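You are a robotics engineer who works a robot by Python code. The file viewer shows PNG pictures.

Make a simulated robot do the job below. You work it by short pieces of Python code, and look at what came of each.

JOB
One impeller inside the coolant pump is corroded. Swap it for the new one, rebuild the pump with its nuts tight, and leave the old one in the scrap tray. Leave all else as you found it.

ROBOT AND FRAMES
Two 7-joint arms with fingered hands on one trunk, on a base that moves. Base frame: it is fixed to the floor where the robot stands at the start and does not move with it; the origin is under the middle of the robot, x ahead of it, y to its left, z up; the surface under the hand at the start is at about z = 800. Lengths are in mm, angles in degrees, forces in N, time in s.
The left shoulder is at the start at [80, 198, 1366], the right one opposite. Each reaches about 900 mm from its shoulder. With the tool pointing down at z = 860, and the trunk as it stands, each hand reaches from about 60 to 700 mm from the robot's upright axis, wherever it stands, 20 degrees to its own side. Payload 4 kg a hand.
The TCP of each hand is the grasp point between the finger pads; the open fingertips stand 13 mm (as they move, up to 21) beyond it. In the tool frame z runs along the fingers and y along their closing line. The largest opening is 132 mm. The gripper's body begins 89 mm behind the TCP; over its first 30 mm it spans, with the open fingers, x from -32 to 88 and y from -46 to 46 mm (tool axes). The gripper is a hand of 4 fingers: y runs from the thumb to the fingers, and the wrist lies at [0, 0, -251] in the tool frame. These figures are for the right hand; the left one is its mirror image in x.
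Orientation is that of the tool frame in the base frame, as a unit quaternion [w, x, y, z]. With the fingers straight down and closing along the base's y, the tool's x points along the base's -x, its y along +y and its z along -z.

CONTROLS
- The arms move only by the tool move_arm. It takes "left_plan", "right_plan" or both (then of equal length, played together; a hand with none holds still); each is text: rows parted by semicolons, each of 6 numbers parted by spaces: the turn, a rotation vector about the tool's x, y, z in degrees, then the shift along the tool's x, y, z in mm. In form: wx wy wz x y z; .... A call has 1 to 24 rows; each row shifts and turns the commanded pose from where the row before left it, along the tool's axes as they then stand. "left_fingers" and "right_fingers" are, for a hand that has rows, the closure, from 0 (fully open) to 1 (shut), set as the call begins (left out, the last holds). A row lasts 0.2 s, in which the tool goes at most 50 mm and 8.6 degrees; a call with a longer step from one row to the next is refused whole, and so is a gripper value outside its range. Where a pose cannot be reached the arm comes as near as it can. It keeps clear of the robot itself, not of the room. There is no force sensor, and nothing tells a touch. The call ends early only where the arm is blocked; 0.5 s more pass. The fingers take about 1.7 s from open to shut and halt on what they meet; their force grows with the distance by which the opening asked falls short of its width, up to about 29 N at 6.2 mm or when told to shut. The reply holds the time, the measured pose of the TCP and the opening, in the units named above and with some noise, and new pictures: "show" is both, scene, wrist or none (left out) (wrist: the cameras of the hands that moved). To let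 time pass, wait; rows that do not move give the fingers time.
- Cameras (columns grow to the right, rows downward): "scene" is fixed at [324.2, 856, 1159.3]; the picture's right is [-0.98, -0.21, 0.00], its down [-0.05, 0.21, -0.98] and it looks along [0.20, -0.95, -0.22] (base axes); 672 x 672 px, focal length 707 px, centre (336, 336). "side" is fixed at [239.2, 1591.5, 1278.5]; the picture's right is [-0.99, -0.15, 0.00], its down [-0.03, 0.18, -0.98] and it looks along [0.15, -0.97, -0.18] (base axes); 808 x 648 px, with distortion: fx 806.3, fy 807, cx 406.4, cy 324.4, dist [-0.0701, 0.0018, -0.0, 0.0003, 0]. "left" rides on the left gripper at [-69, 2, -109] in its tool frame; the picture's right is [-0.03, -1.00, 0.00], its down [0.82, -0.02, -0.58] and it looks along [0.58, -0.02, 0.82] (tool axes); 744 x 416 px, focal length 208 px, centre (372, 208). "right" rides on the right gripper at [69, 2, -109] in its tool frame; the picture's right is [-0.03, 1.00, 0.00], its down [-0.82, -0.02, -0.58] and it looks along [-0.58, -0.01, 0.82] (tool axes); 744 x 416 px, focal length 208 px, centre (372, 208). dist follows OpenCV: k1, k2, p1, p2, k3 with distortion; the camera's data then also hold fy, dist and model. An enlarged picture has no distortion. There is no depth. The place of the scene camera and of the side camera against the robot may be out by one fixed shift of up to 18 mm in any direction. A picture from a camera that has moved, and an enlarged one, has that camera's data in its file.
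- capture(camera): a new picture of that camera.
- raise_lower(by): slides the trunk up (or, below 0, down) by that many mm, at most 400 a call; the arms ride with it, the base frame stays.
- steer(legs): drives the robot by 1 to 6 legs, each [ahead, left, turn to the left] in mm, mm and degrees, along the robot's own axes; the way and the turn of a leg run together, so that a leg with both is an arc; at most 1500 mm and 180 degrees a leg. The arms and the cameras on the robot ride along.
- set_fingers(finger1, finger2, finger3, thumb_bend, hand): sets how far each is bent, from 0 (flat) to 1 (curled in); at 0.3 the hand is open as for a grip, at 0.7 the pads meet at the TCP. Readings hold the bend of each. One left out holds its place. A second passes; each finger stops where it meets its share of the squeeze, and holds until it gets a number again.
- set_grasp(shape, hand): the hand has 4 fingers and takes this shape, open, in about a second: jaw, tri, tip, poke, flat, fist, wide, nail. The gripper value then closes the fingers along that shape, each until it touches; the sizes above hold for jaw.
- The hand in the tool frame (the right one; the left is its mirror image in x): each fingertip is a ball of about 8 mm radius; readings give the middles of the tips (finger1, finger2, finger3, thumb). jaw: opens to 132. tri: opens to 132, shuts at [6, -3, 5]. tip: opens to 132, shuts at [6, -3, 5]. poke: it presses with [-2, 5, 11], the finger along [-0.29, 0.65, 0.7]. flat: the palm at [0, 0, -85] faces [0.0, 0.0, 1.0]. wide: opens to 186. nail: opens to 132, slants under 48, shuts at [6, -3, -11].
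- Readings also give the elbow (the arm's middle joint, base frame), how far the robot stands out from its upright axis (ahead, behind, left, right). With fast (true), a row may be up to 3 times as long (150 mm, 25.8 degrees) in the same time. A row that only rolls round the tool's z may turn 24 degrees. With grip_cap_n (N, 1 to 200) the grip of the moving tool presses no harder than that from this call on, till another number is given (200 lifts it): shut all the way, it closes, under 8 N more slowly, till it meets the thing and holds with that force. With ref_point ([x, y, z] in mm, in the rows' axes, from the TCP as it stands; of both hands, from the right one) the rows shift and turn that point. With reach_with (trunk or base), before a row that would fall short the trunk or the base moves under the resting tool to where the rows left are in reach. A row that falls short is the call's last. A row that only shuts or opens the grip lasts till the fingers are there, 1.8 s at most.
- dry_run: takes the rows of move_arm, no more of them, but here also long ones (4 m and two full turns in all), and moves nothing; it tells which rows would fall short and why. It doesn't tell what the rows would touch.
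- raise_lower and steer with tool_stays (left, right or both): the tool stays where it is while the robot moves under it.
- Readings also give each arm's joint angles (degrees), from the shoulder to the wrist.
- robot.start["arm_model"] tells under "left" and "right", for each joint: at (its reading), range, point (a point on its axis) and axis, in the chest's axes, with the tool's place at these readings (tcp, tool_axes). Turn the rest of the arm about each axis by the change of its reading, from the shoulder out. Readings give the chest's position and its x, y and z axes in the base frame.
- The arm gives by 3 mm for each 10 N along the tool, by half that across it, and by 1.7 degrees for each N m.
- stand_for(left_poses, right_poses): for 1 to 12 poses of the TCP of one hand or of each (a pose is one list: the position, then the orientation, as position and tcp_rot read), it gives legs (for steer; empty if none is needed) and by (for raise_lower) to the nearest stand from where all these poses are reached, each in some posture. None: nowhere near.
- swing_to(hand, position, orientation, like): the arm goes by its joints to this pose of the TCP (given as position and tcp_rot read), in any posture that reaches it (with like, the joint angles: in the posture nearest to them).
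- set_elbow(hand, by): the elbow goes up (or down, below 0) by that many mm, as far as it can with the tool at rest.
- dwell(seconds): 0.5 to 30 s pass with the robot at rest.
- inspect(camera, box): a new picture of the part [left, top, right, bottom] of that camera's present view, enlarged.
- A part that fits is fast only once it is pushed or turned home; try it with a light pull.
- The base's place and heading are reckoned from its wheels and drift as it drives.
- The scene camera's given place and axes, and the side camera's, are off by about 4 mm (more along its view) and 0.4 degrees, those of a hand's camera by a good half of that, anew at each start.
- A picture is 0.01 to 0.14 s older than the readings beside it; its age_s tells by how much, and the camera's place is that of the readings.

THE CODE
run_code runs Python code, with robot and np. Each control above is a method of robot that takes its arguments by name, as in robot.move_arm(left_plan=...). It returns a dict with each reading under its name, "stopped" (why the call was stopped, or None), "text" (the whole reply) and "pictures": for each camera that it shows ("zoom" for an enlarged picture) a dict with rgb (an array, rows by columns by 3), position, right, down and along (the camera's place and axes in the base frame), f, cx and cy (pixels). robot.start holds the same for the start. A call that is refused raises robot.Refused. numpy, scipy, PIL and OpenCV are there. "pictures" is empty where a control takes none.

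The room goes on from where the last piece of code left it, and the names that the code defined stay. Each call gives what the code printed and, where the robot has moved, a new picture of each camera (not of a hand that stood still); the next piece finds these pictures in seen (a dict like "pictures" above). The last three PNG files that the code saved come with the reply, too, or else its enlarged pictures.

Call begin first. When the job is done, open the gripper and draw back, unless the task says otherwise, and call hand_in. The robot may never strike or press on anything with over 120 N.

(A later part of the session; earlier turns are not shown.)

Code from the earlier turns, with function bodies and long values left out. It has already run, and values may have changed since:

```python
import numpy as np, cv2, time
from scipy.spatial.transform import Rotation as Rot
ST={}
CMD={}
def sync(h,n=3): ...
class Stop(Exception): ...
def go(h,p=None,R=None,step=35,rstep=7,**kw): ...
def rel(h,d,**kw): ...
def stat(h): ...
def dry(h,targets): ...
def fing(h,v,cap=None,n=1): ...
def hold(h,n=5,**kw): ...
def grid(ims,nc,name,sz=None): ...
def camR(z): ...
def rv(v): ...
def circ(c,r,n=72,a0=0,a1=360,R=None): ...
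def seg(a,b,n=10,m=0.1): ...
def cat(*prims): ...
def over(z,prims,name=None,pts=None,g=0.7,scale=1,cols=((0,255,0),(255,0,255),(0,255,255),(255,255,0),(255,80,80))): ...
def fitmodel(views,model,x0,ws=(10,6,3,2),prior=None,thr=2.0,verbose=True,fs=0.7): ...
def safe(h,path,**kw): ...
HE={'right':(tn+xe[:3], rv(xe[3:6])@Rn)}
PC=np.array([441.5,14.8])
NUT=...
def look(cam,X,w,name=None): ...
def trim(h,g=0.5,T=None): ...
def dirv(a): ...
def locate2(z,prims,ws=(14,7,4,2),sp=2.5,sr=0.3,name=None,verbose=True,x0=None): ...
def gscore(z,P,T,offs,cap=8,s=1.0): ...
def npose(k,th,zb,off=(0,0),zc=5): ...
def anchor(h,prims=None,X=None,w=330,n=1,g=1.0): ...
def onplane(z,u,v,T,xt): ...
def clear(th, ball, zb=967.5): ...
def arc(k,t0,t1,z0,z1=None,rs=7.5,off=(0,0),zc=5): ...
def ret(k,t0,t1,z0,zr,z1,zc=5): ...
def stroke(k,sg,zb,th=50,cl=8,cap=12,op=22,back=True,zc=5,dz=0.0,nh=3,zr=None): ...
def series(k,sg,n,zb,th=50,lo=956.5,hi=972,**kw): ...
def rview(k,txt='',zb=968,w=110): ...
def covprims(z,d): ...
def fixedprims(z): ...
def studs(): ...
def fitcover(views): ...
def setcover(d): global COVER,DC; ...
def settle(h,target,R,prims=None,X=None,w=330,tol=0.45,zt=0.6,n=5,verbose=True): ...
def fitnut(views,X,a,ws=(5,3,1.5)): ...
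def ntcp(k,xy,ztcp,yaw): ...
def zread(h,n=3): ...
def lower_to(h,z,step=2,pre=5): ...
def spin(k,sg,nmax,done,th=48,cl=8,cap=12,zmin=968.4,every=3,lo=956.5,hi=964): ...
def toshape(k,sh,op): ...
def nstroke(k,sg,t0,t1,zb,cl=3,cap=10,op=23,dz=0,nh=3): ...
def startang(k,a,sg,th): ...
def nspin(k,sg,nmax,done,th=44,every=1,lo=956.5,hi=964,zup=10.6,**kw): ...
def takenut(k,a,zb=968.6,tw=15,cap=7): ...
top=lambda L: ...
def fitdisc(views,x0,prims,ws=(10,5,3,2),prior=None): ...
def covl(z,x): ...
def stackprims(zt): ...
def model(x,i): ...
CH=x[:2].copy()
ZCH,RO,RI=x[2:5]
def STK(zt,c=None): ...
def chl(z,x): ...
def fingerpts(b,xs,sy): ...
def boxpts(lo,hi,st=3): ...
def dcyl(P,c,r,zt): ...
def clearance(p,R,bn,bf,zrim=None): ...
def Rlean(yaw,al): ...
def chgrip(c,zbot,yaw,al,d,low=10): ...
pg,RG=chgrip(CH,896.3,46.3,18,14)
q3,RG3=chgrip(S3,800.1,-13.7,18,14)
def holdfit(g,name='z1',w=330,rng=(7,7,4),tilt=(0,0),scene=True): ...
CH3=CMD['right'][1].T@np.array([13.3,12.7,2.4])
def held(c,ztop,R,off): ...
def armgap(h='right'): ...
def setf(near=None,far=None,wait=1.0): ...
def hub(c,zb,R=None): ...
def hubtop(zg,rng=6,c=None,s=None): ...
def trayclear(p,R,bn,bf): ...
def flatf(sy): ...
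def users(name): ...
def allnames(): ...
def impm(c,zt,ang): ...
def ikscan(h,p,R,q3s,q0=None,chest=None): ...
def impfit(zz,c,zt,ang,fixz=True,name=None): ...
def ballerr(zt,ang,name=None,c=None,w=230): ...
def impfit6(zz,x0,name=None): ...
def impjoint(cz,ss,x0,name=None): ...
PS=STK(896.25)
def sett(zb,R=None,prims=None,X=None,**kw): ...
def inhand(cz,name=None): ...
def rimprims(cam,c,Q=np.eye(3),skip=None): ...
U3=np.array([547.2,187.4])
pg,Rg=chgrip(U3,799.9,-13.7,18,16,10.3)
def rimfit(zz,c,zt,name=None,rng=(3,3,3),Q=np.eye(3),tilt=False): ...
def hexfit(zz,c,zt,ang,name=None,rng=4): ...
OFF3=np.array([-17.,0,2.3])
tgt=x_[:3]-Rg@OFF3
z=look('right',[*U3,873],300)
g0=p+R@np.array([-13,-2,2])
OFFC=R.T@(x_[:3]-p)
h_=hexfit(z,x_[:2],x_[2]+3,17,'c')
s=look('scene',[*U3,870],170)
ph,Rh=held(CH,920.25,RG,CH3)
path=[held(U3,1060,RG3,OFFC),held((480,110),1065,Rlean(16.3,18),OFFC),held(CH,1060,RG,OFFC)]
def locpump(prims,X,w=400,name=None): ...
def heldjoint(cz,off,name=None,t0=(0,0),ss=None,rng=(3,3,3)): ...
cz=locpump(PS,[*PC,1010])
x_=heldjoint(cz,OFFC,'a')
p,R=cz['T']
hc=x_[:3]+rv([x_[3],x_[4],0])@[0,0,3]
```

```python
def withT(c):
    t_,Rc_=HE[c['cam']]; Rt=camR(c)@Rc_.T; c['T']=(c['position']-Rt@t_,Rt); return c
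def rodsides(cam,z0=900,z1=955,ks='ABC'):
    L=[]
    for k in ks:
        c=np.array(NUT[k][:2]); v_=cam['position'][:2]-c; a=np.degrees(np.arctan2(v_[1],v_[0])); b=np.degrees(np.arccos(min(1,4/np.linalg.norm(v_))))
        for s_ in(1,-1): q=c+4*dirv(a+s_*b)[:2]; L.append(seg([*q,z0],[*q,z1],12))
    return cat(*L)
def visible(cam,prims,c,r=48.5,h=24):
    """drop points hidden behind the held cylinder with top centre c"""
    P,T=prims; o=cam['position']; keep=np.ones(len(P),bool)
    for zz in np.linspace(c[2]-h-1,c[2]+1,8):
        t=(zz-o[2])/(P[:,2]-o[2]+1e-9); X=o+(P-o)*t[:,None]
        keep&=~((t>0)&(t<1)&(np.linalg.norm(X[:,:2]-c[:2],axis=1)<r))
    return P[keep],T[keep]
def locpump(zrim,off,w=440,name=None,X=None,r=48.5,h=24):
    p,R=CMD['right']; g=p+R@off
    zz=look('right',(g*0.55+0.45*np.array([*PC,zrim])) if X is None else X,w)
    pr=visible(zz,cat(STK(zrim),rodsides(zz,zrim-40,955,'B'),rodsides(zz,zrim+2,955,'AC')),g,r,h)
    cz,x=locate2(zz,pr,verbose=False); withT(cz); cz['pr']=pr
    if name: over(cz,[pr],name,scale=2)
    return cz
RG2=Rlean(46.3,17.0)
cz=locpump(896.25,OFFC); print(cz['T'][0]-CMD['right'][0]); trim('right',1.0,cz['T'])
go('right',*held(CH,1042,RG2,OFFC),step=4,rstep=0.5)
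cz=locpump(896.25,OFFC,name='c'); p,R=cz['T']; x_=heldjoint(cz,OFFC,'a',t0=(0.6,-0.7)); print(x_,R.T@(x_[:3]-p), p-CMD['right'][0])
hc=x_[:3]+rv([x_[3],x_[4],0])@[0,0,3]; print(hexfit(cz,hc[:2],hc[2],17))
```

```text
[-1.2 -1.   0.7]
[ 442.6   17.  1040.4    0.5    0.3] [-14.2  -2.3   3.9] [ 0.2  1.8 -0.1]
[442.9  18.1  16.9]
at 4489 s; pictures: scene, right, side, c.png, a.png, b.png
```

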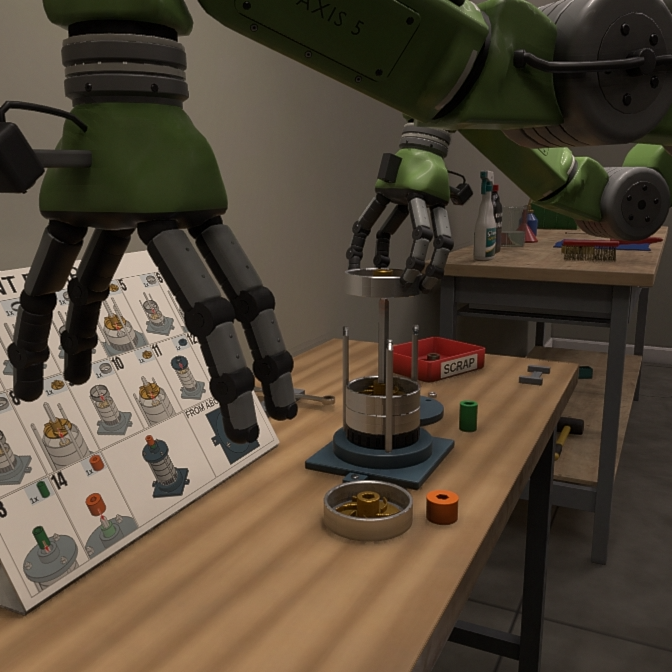

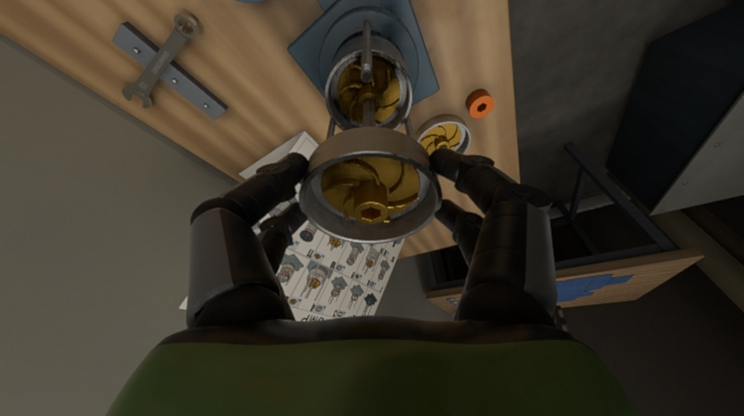

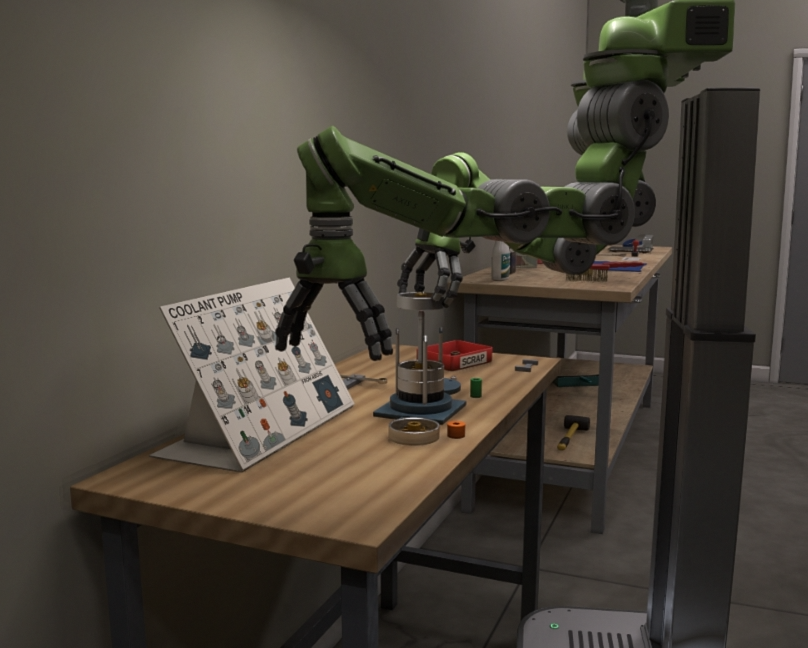

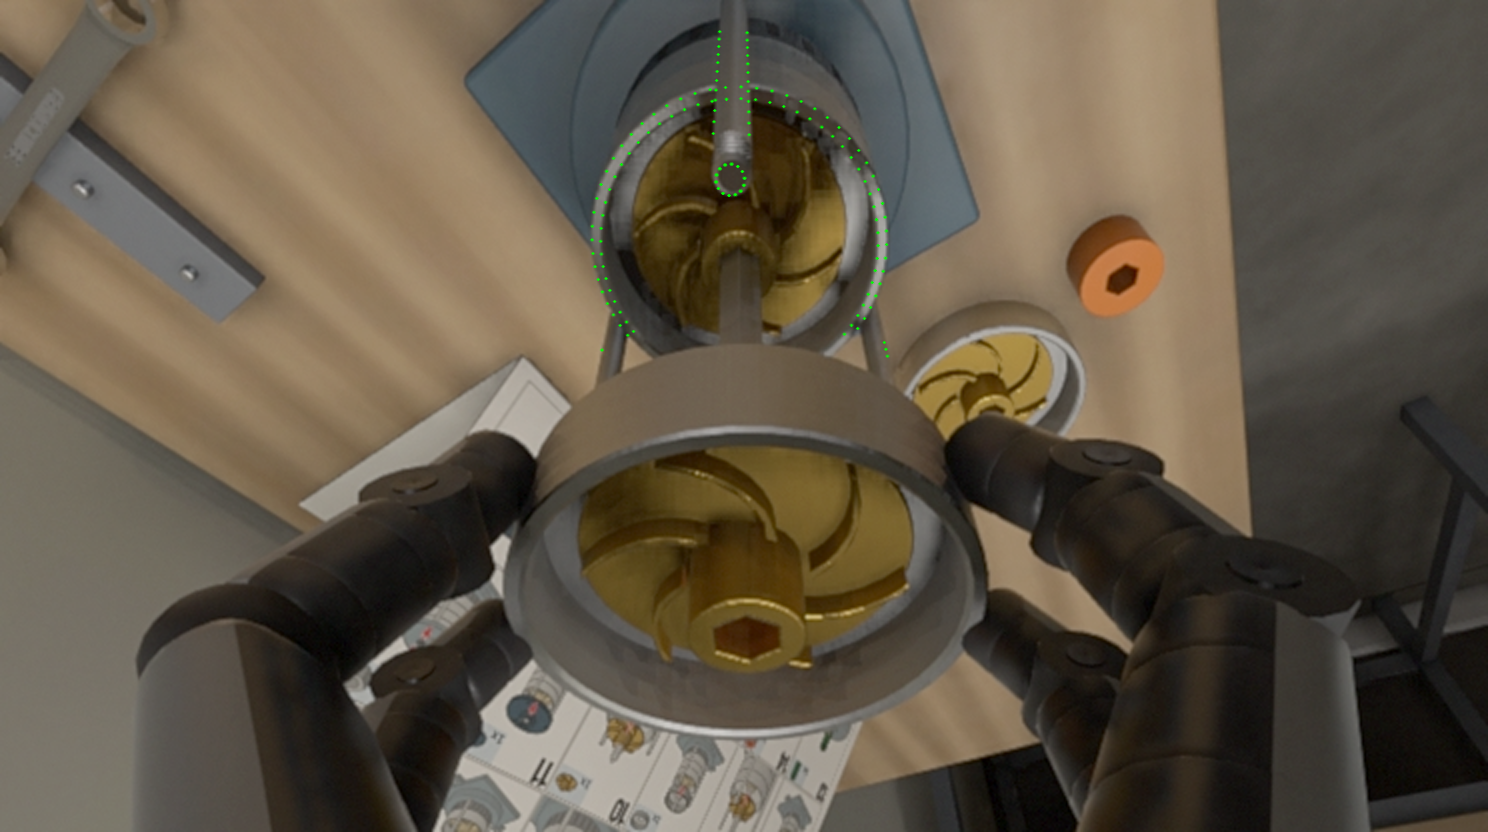

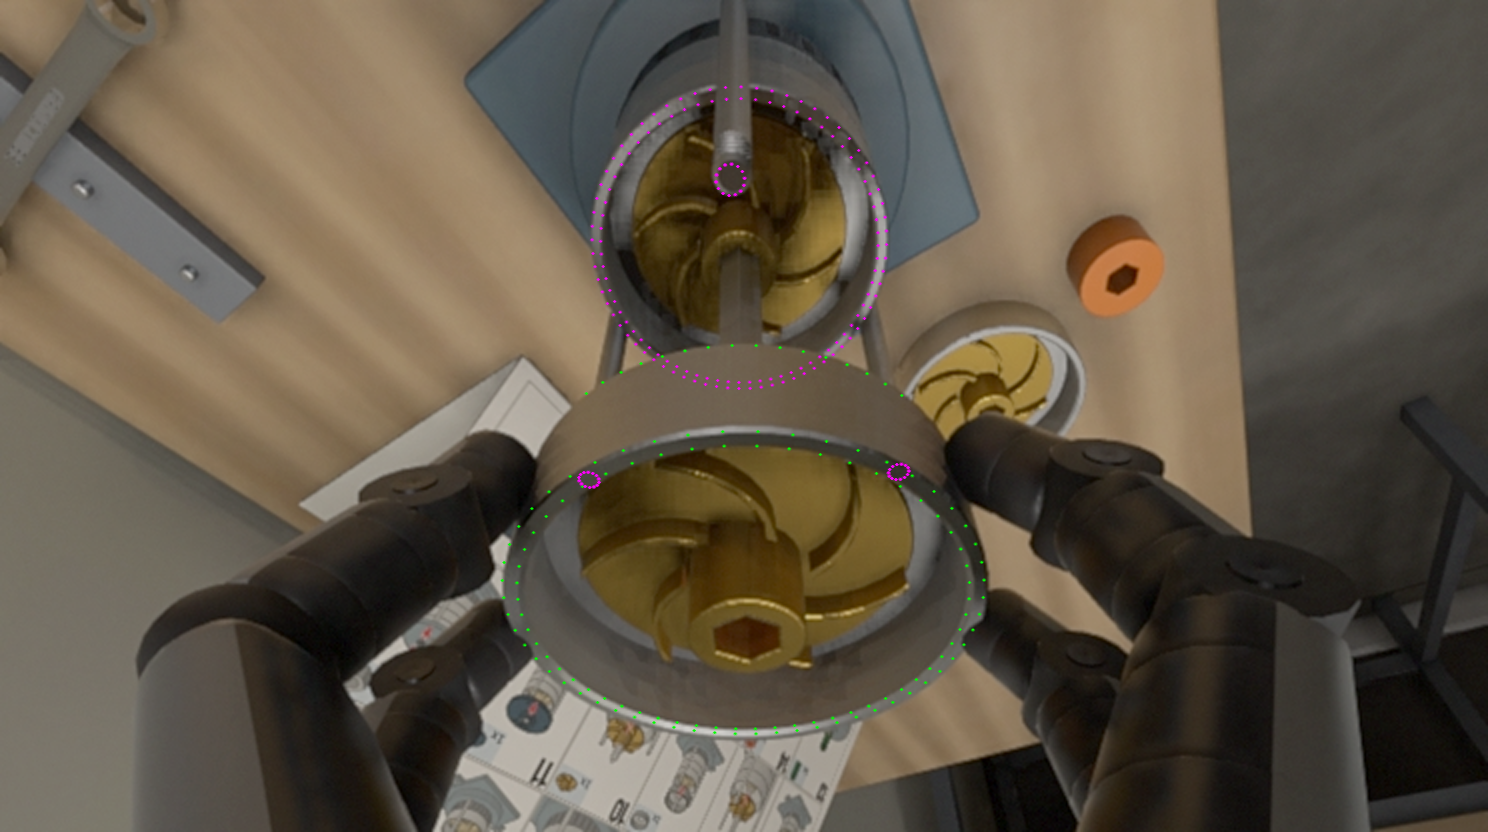

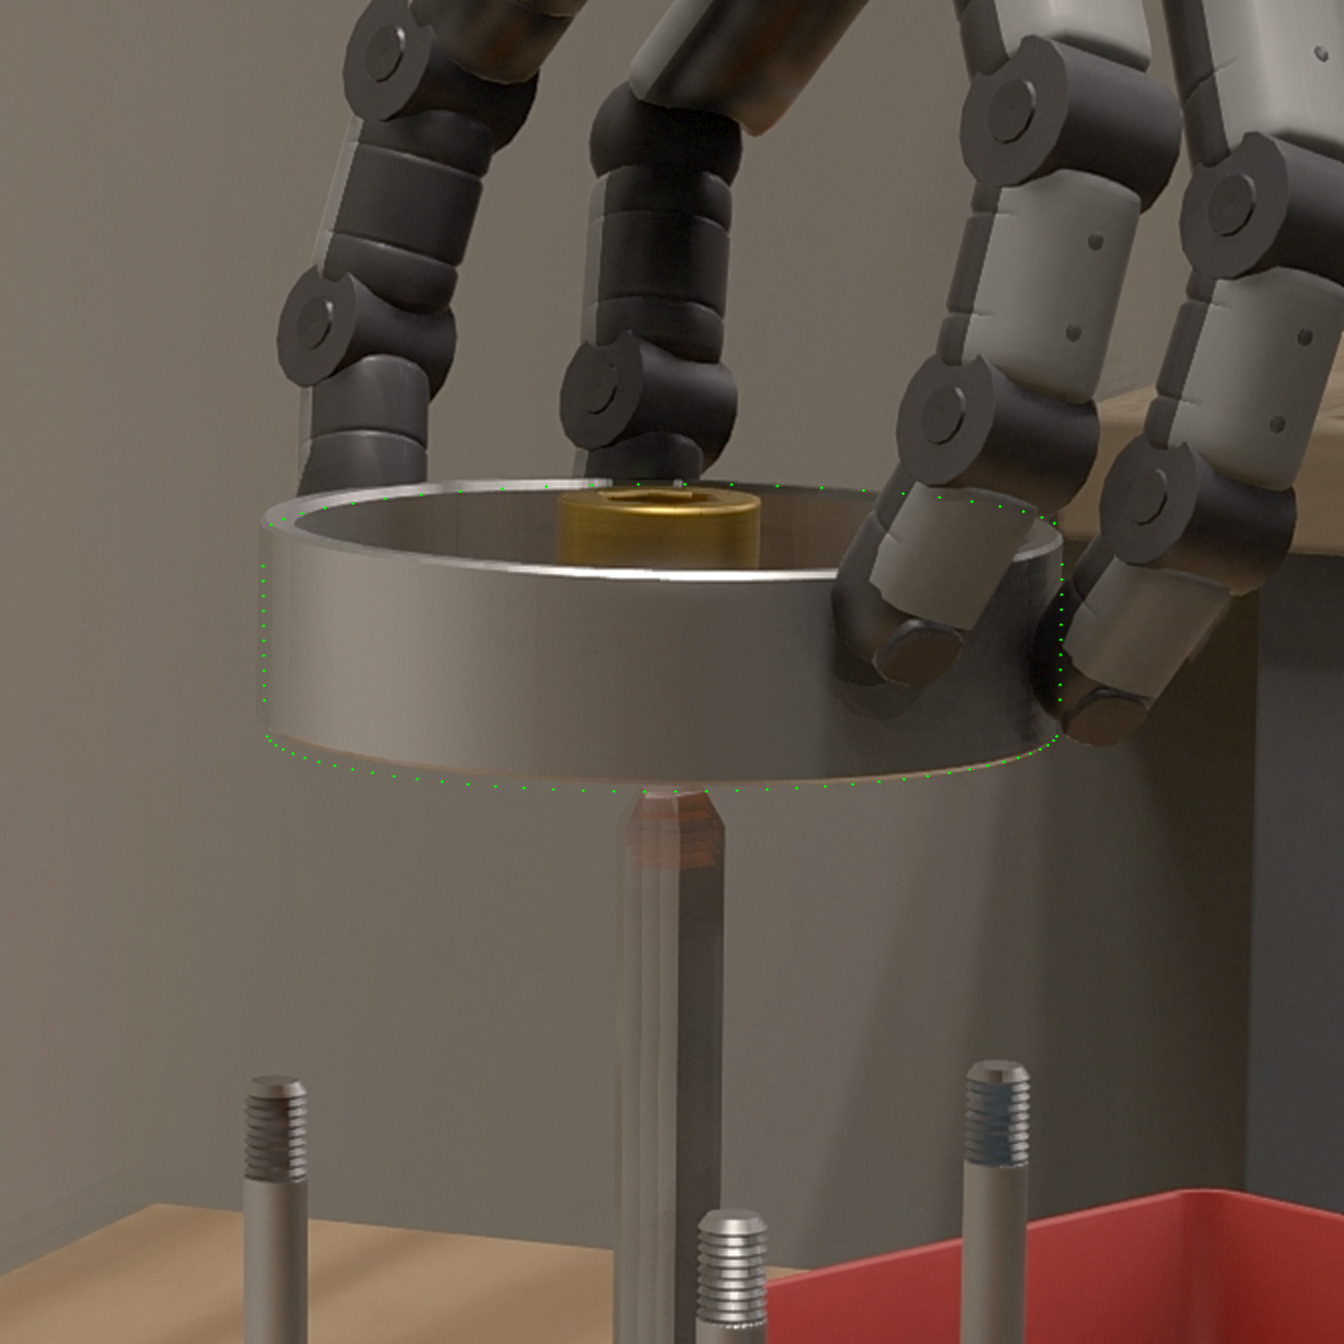

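```python
OFFC=np.array([-13.8,-2.2,2.8])
def servo(ztop,R,off,zrim,c=None,tol=0.5,n=4,step=2,verbose=True,**kw):
    c=CH if c is None else c
    t,R=held(c,ztop,R,off); go('right',t,R,step=step,rstep=0.5)
    for i in range(n+1):
        cz=locpump(zrim,off,**kw); p,Rm_=cz['T']; e=p+Rm_@off-np.array([*c,ztop])
        if verbose: print('  e',e,end='')
        if np.linalg.norm(e[:2])<tol and abs(e[2])<1.2 or i==n: break
        if np.linalg.norm(e)>6: print('big error'); raise Stop('servo')
        go('right',CMD['right'][0]-0.75*e,step=2)
    if verbose: print()
    CMD['right']=(t+0.5*e,CMD['right'][1]); cz['e']=e; return cz
def cupcheck(cz,off,name=None):
    p,R=cz['T']; g=p+R@off; return hexfit(cz,g[:2],g[2]+3,16.5,name,rng=5)-np.r_[g[:2],0]
cz=servo(1038,RG2,OFFC,896.25,c=PC); print(cupcheck(cz,OFFC))
for zt in (1033,1029,1025,1018):
    go('right',*held(PC,zt,RG2,OFFC),step=1.2)
    cz=locpump(896.25,OFFC); p,R=cz['T']; g=p+R@OFFC; trim('right',0.5,cz['T']); h_=cupcheck(cz,OFFC,'a'); print(zt,g,h_)
    if np.linalg.norm(h_[:2])>3.5: print('STOP'); break
s=look('scene',[*PC,1000],130); over(s,[cat(circ(g,RO,48),circ(g+[0,0,3],11.8,24))],'b',scale=2)
```

```text
e [ 0.3  0.8 -0.5]  e [-0.1 -0.1 -0.5]
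[-0.1  0.7 16.9]
1033 [ 441.3   15.  1033.9] [-0.1  0.6 18.3]
1029 [ 441.1   14.2 1029.5] [ 0.1  0.7 16.3]
1025 [ 441.4   15.3 1025.2] [-1.  -0.5 18. ]
1018 [ 441.7   14.2 1018.6] [-1.6 -0.5 16.1]
at 4496 s; pictures: scene, right, side, a.png, b.png
```

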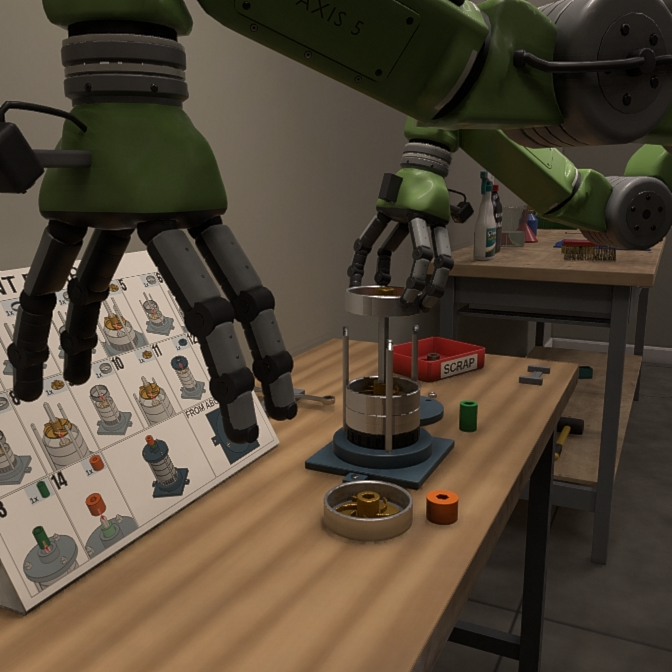

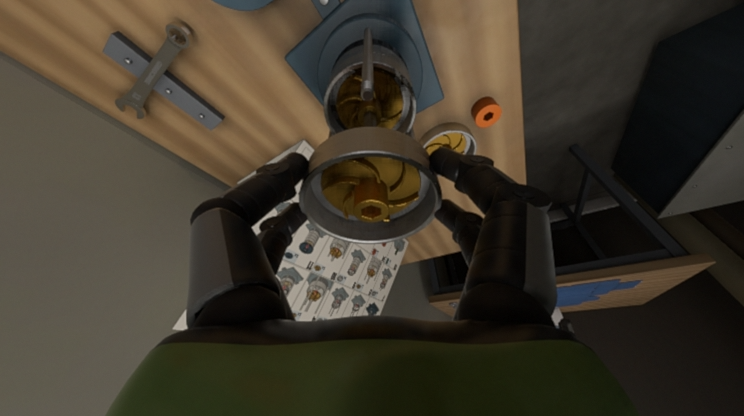

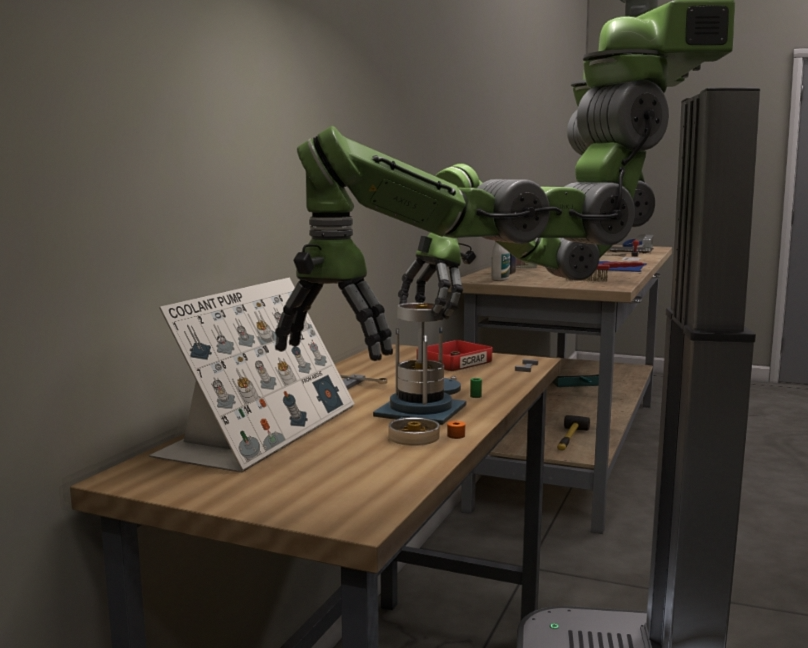

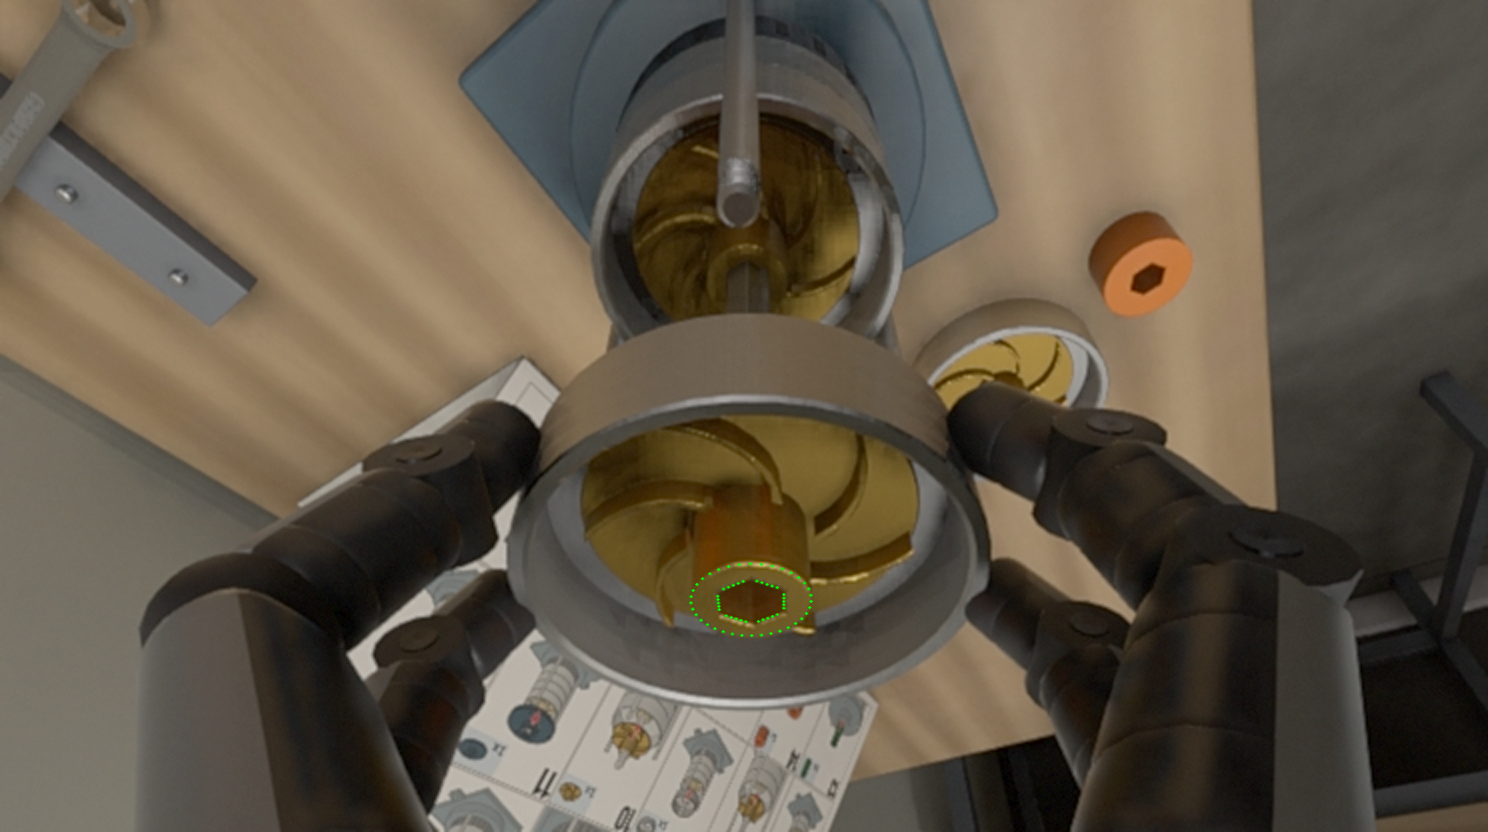

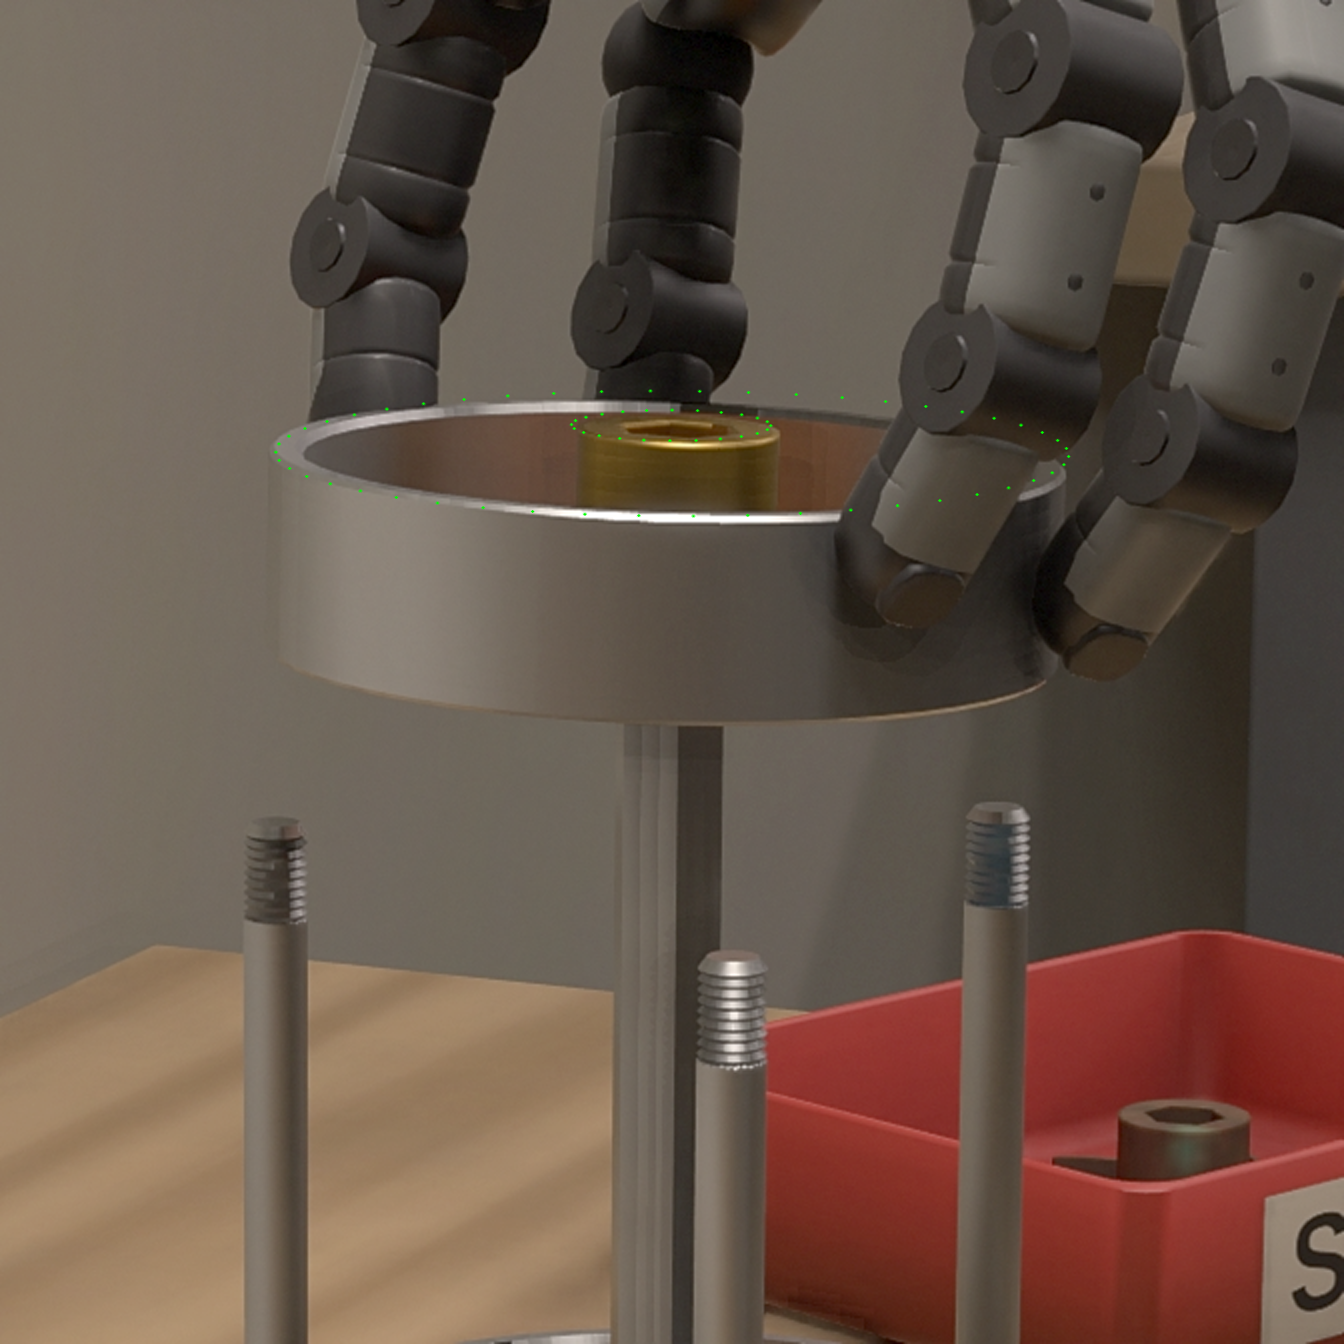

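```python
def scenecup(g,name=None,r=RO,h=24,ss=None):
    ss=ss or look('scene',g-[0,0,12],112); v_=ss['position'][:2]-g[:2]; a=np.degrees(np.arctan2(v_[1],v_[0])); lat=dirv(a-90)[:2]
    b=np.degrees(np.arccos(r/np.linalg.norm(v_)))
    q=g[:2]+r*dirv(a-b)[:2]; P,T=seg([*q,g[2]-3],[*q,g[2]-h+3],16)
    d=np.arange(-2.5,2.5,0.05); sc_=gscore(ss,P,T,np.c_[d*lat[0],d*lat[1],0*d],cap=20); dl=d[sc_.argmax()]
    P2,T2=circ([*(g[:2]+dl*lat),g[2]-h+0.2],r-0.2,30,a-50,a+40); dz=np.arange(-3,3,0.1); s2_=gscore(ss,P2,T2,np.c_[0*dz,0*dz,dz],cap=8); dzz=dz[s2_.argmax()]
    if name: over(ss,[(P+np.r_[dl*lat,0],T),(P2+[0,0,dzz],T2)],name,scale=2)
    return round(dl,2),round(dzz,2),lat
print('seated ch2',scenecup(np.array([*CH,896.25]))[:2])
def cuppos(cz,off,R_yaw=46.3,name=None):
    p,R=cz['T']; g=p+R@off; dl,dz,lat=scenecup(g,name); u_=dirv(R_yaw)[:2]
    g=g+np.r_[u_*dl/(u_@lat),dz]; return g,R.T@(g-p),dl,dz
cz=servo(998,RG2,OFFC,896.25,c=PC,tol=0.6)
g,o_,dl,dz=cuppos(cz,OFFC,name='b'); print(g,o_,dl,dz); x_=rimfit(cz,g[:2],g[2],'a',rng=(1.5,1.5,1.5),tilt=True); print(x_,cz['T'][1].T@(x_[:3]-cz['T'][0]))
```

```text
seated ch2 (np.float64(0.55), np.float64(0.4))
  e [ 0.  -0.1 -0.1]
[441.7  14.8 997.8] [-14.   -2.2   3. ] 0.15 -0.1
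[441.4  15.2 997.5  -0.7  -0.1] [-14.   -1.7   3.2]
at 4499 s; pictures: scene, right, side, b.png, a.png
```

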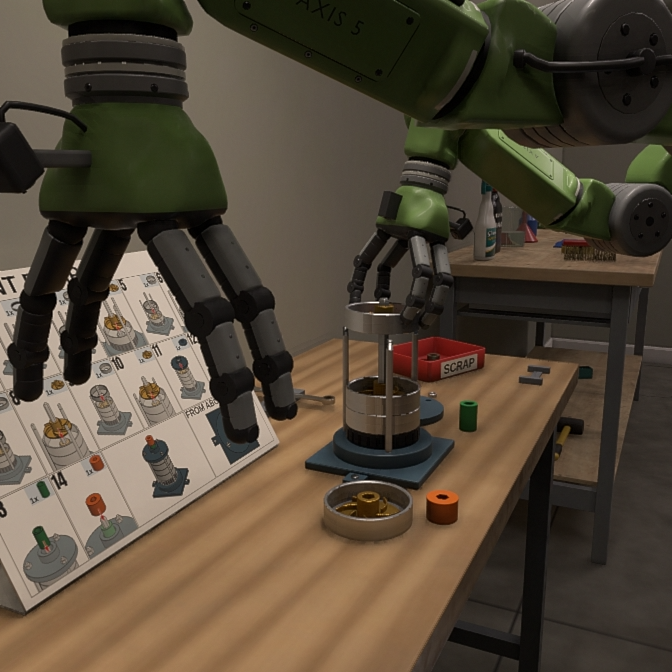

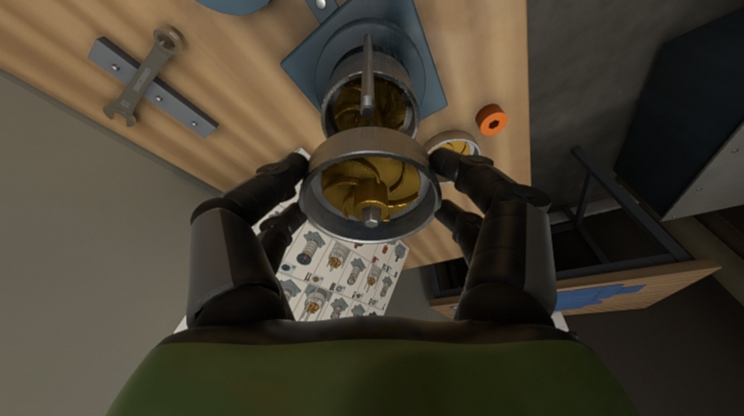

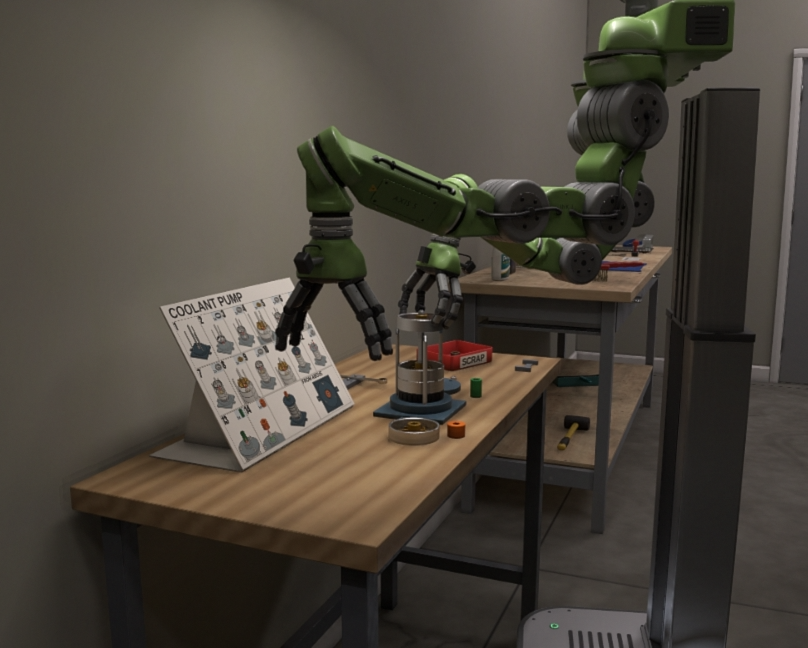

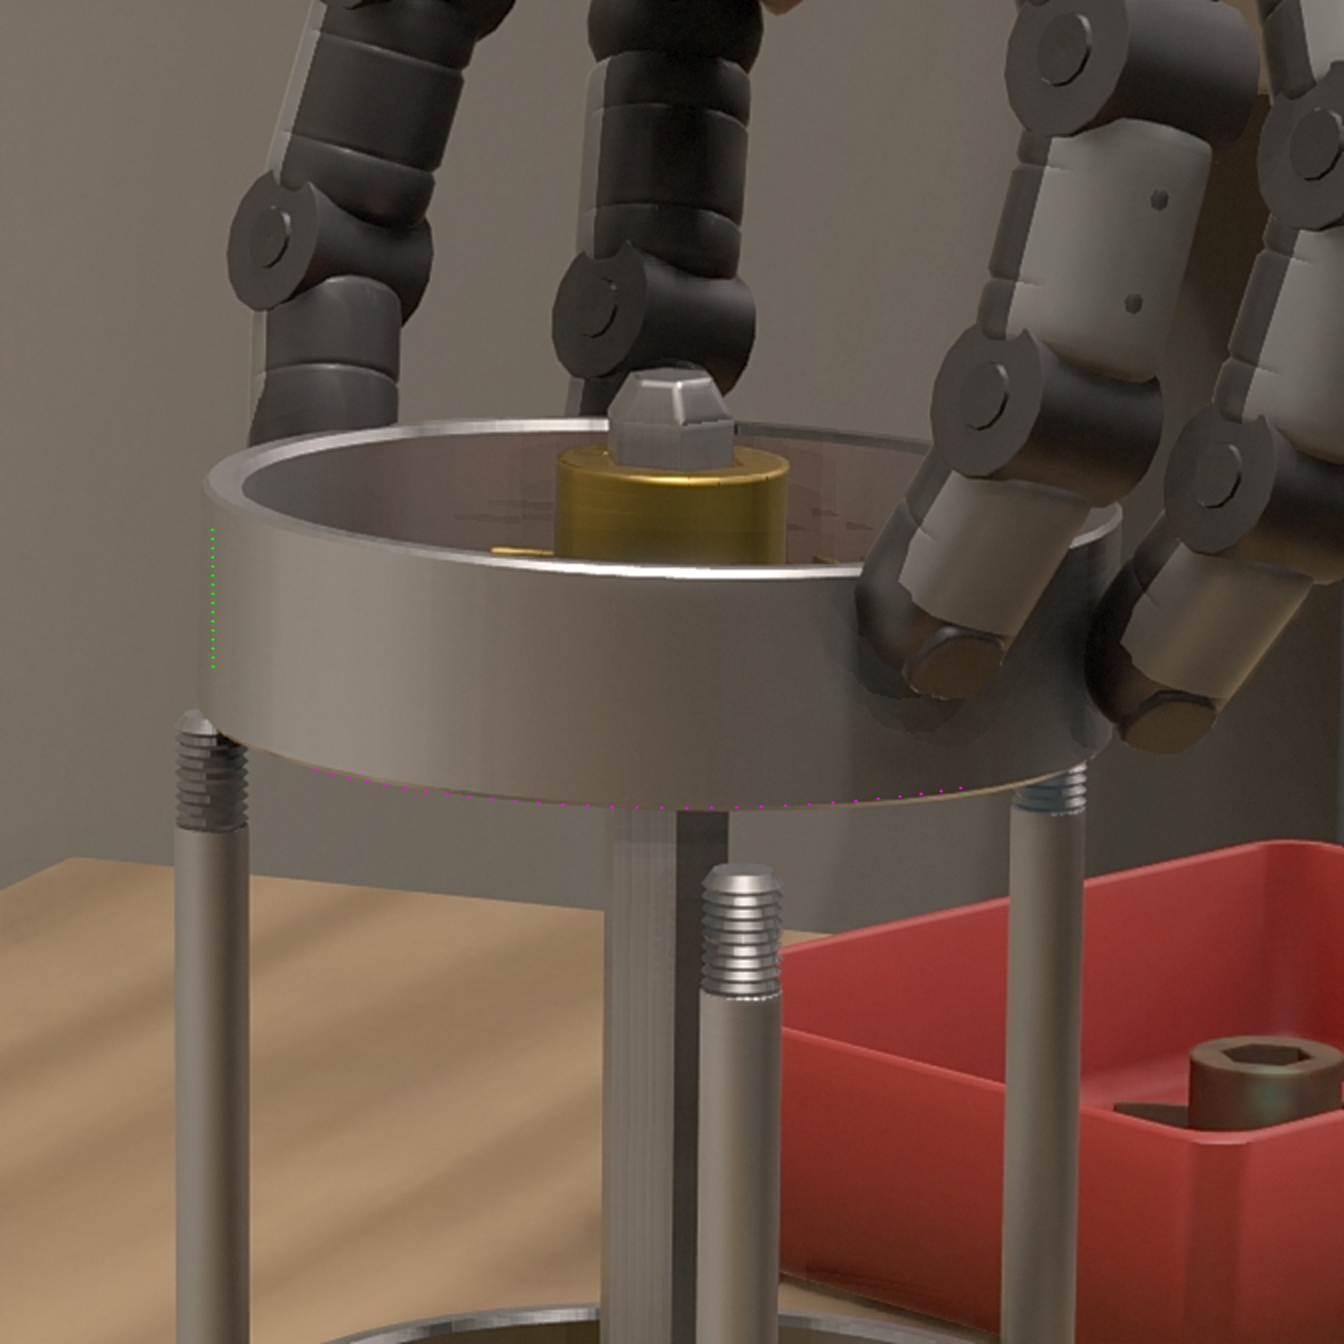

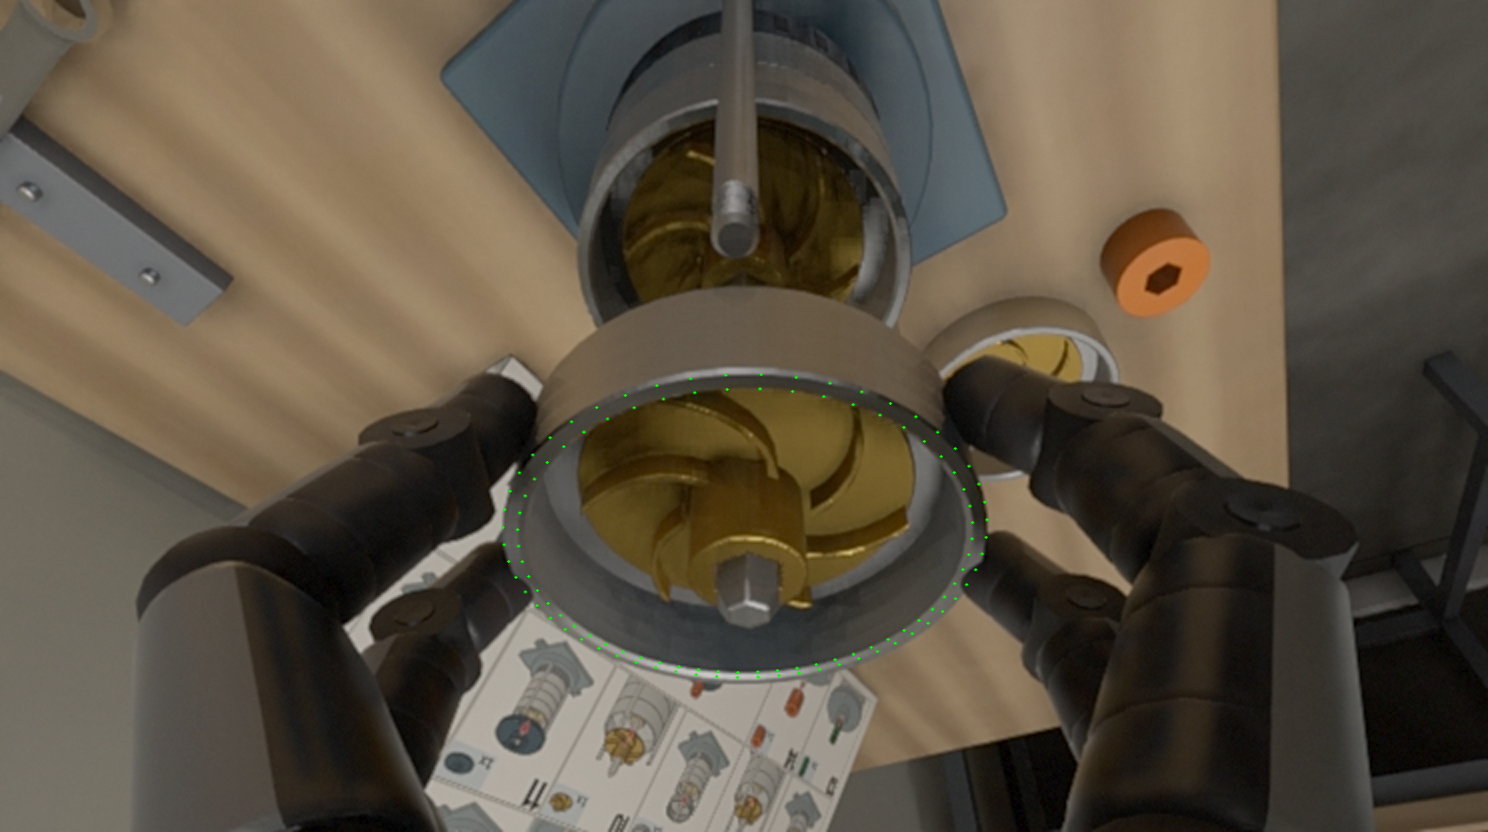

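```python
OFFC=np.array([-15.0,-2.0,3.2])
cz=servo(996,RG2,OFFC,896.25,c=PC,tol=0.45)
pics=[]
for zt in (993,990,986,980):
    go('right',*held(PC,zt,RG2,OFFC),step=1.0)
    cz=locpump(896.25,OFFC); p,R=cz['T']; g=p+R@OFFC; trim('right',0.5,cz['T'])
    ss=look('scene',[*PC,975],112); dl,dz,_=scenecup(g,ss=ss); print(zt,g,dl,dz,np.degrees(Rot.from_matrix(R@RG2.T).as_rotvec()),ST['right_fingertips']); pics.append(ss['rgb'])
    if g[2]+dz-zt>2.2: print('STOP'); break
grid(pics,2,'b.png'); x_=rimfit(cz,g[:2],g[2],'a',rng=(1.5,1.5,1.5),tilt=True); print(x_)
```

```text
e [-0.1  0.2  1.3]  e [-1.  -0.4  1. ]  e [ 0.7  0.1 -1.6]  e [0.7 1.  0.4]  e [0.3 0.5 0.3]
993 [440.6  14.4 992.6] 1.3 -0.7 [-0.1 -0.1  0.1] [[18.6, 42.7, 5.7], [-17.9, 49.8, 5.9], [-18.1, -53.1, 6.3], [17.5, -46.2, 6.0]]
990 [441.8  14.1 991.4] 1.1 -0.9 [-0.1  0.2  0.1] [[18.6, 42.7, 5.7], [-17.9, 49.8, 5.9], [-18.1, -53.1, 6.3], [17.5, -46.2, 6.0]]
986 [441.4  15.3 985. ] 1.0 -1.1 [-0.3  0.2  0.4] [[18.6, 42.7, 5.7], [-17.9, 49.8, 5.9], [-18.1, -53.1, 6.3], [17.5, -46.2, 6.0]]
980 [442.5  15.7 977.7] -0.6 1.6 [ 0.1  0.3 -0.4] [[18.6, 42.7, 5.7], [-17.9, 49.8, 5.9], [-18.1, -53.1, 6.3], [17.5, -46.2, 6.0]]
[441.8  15.4 977.   -0.2   0.4]
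at 4508 s; pictures: scene, right, side, b.png.png, a.png
```

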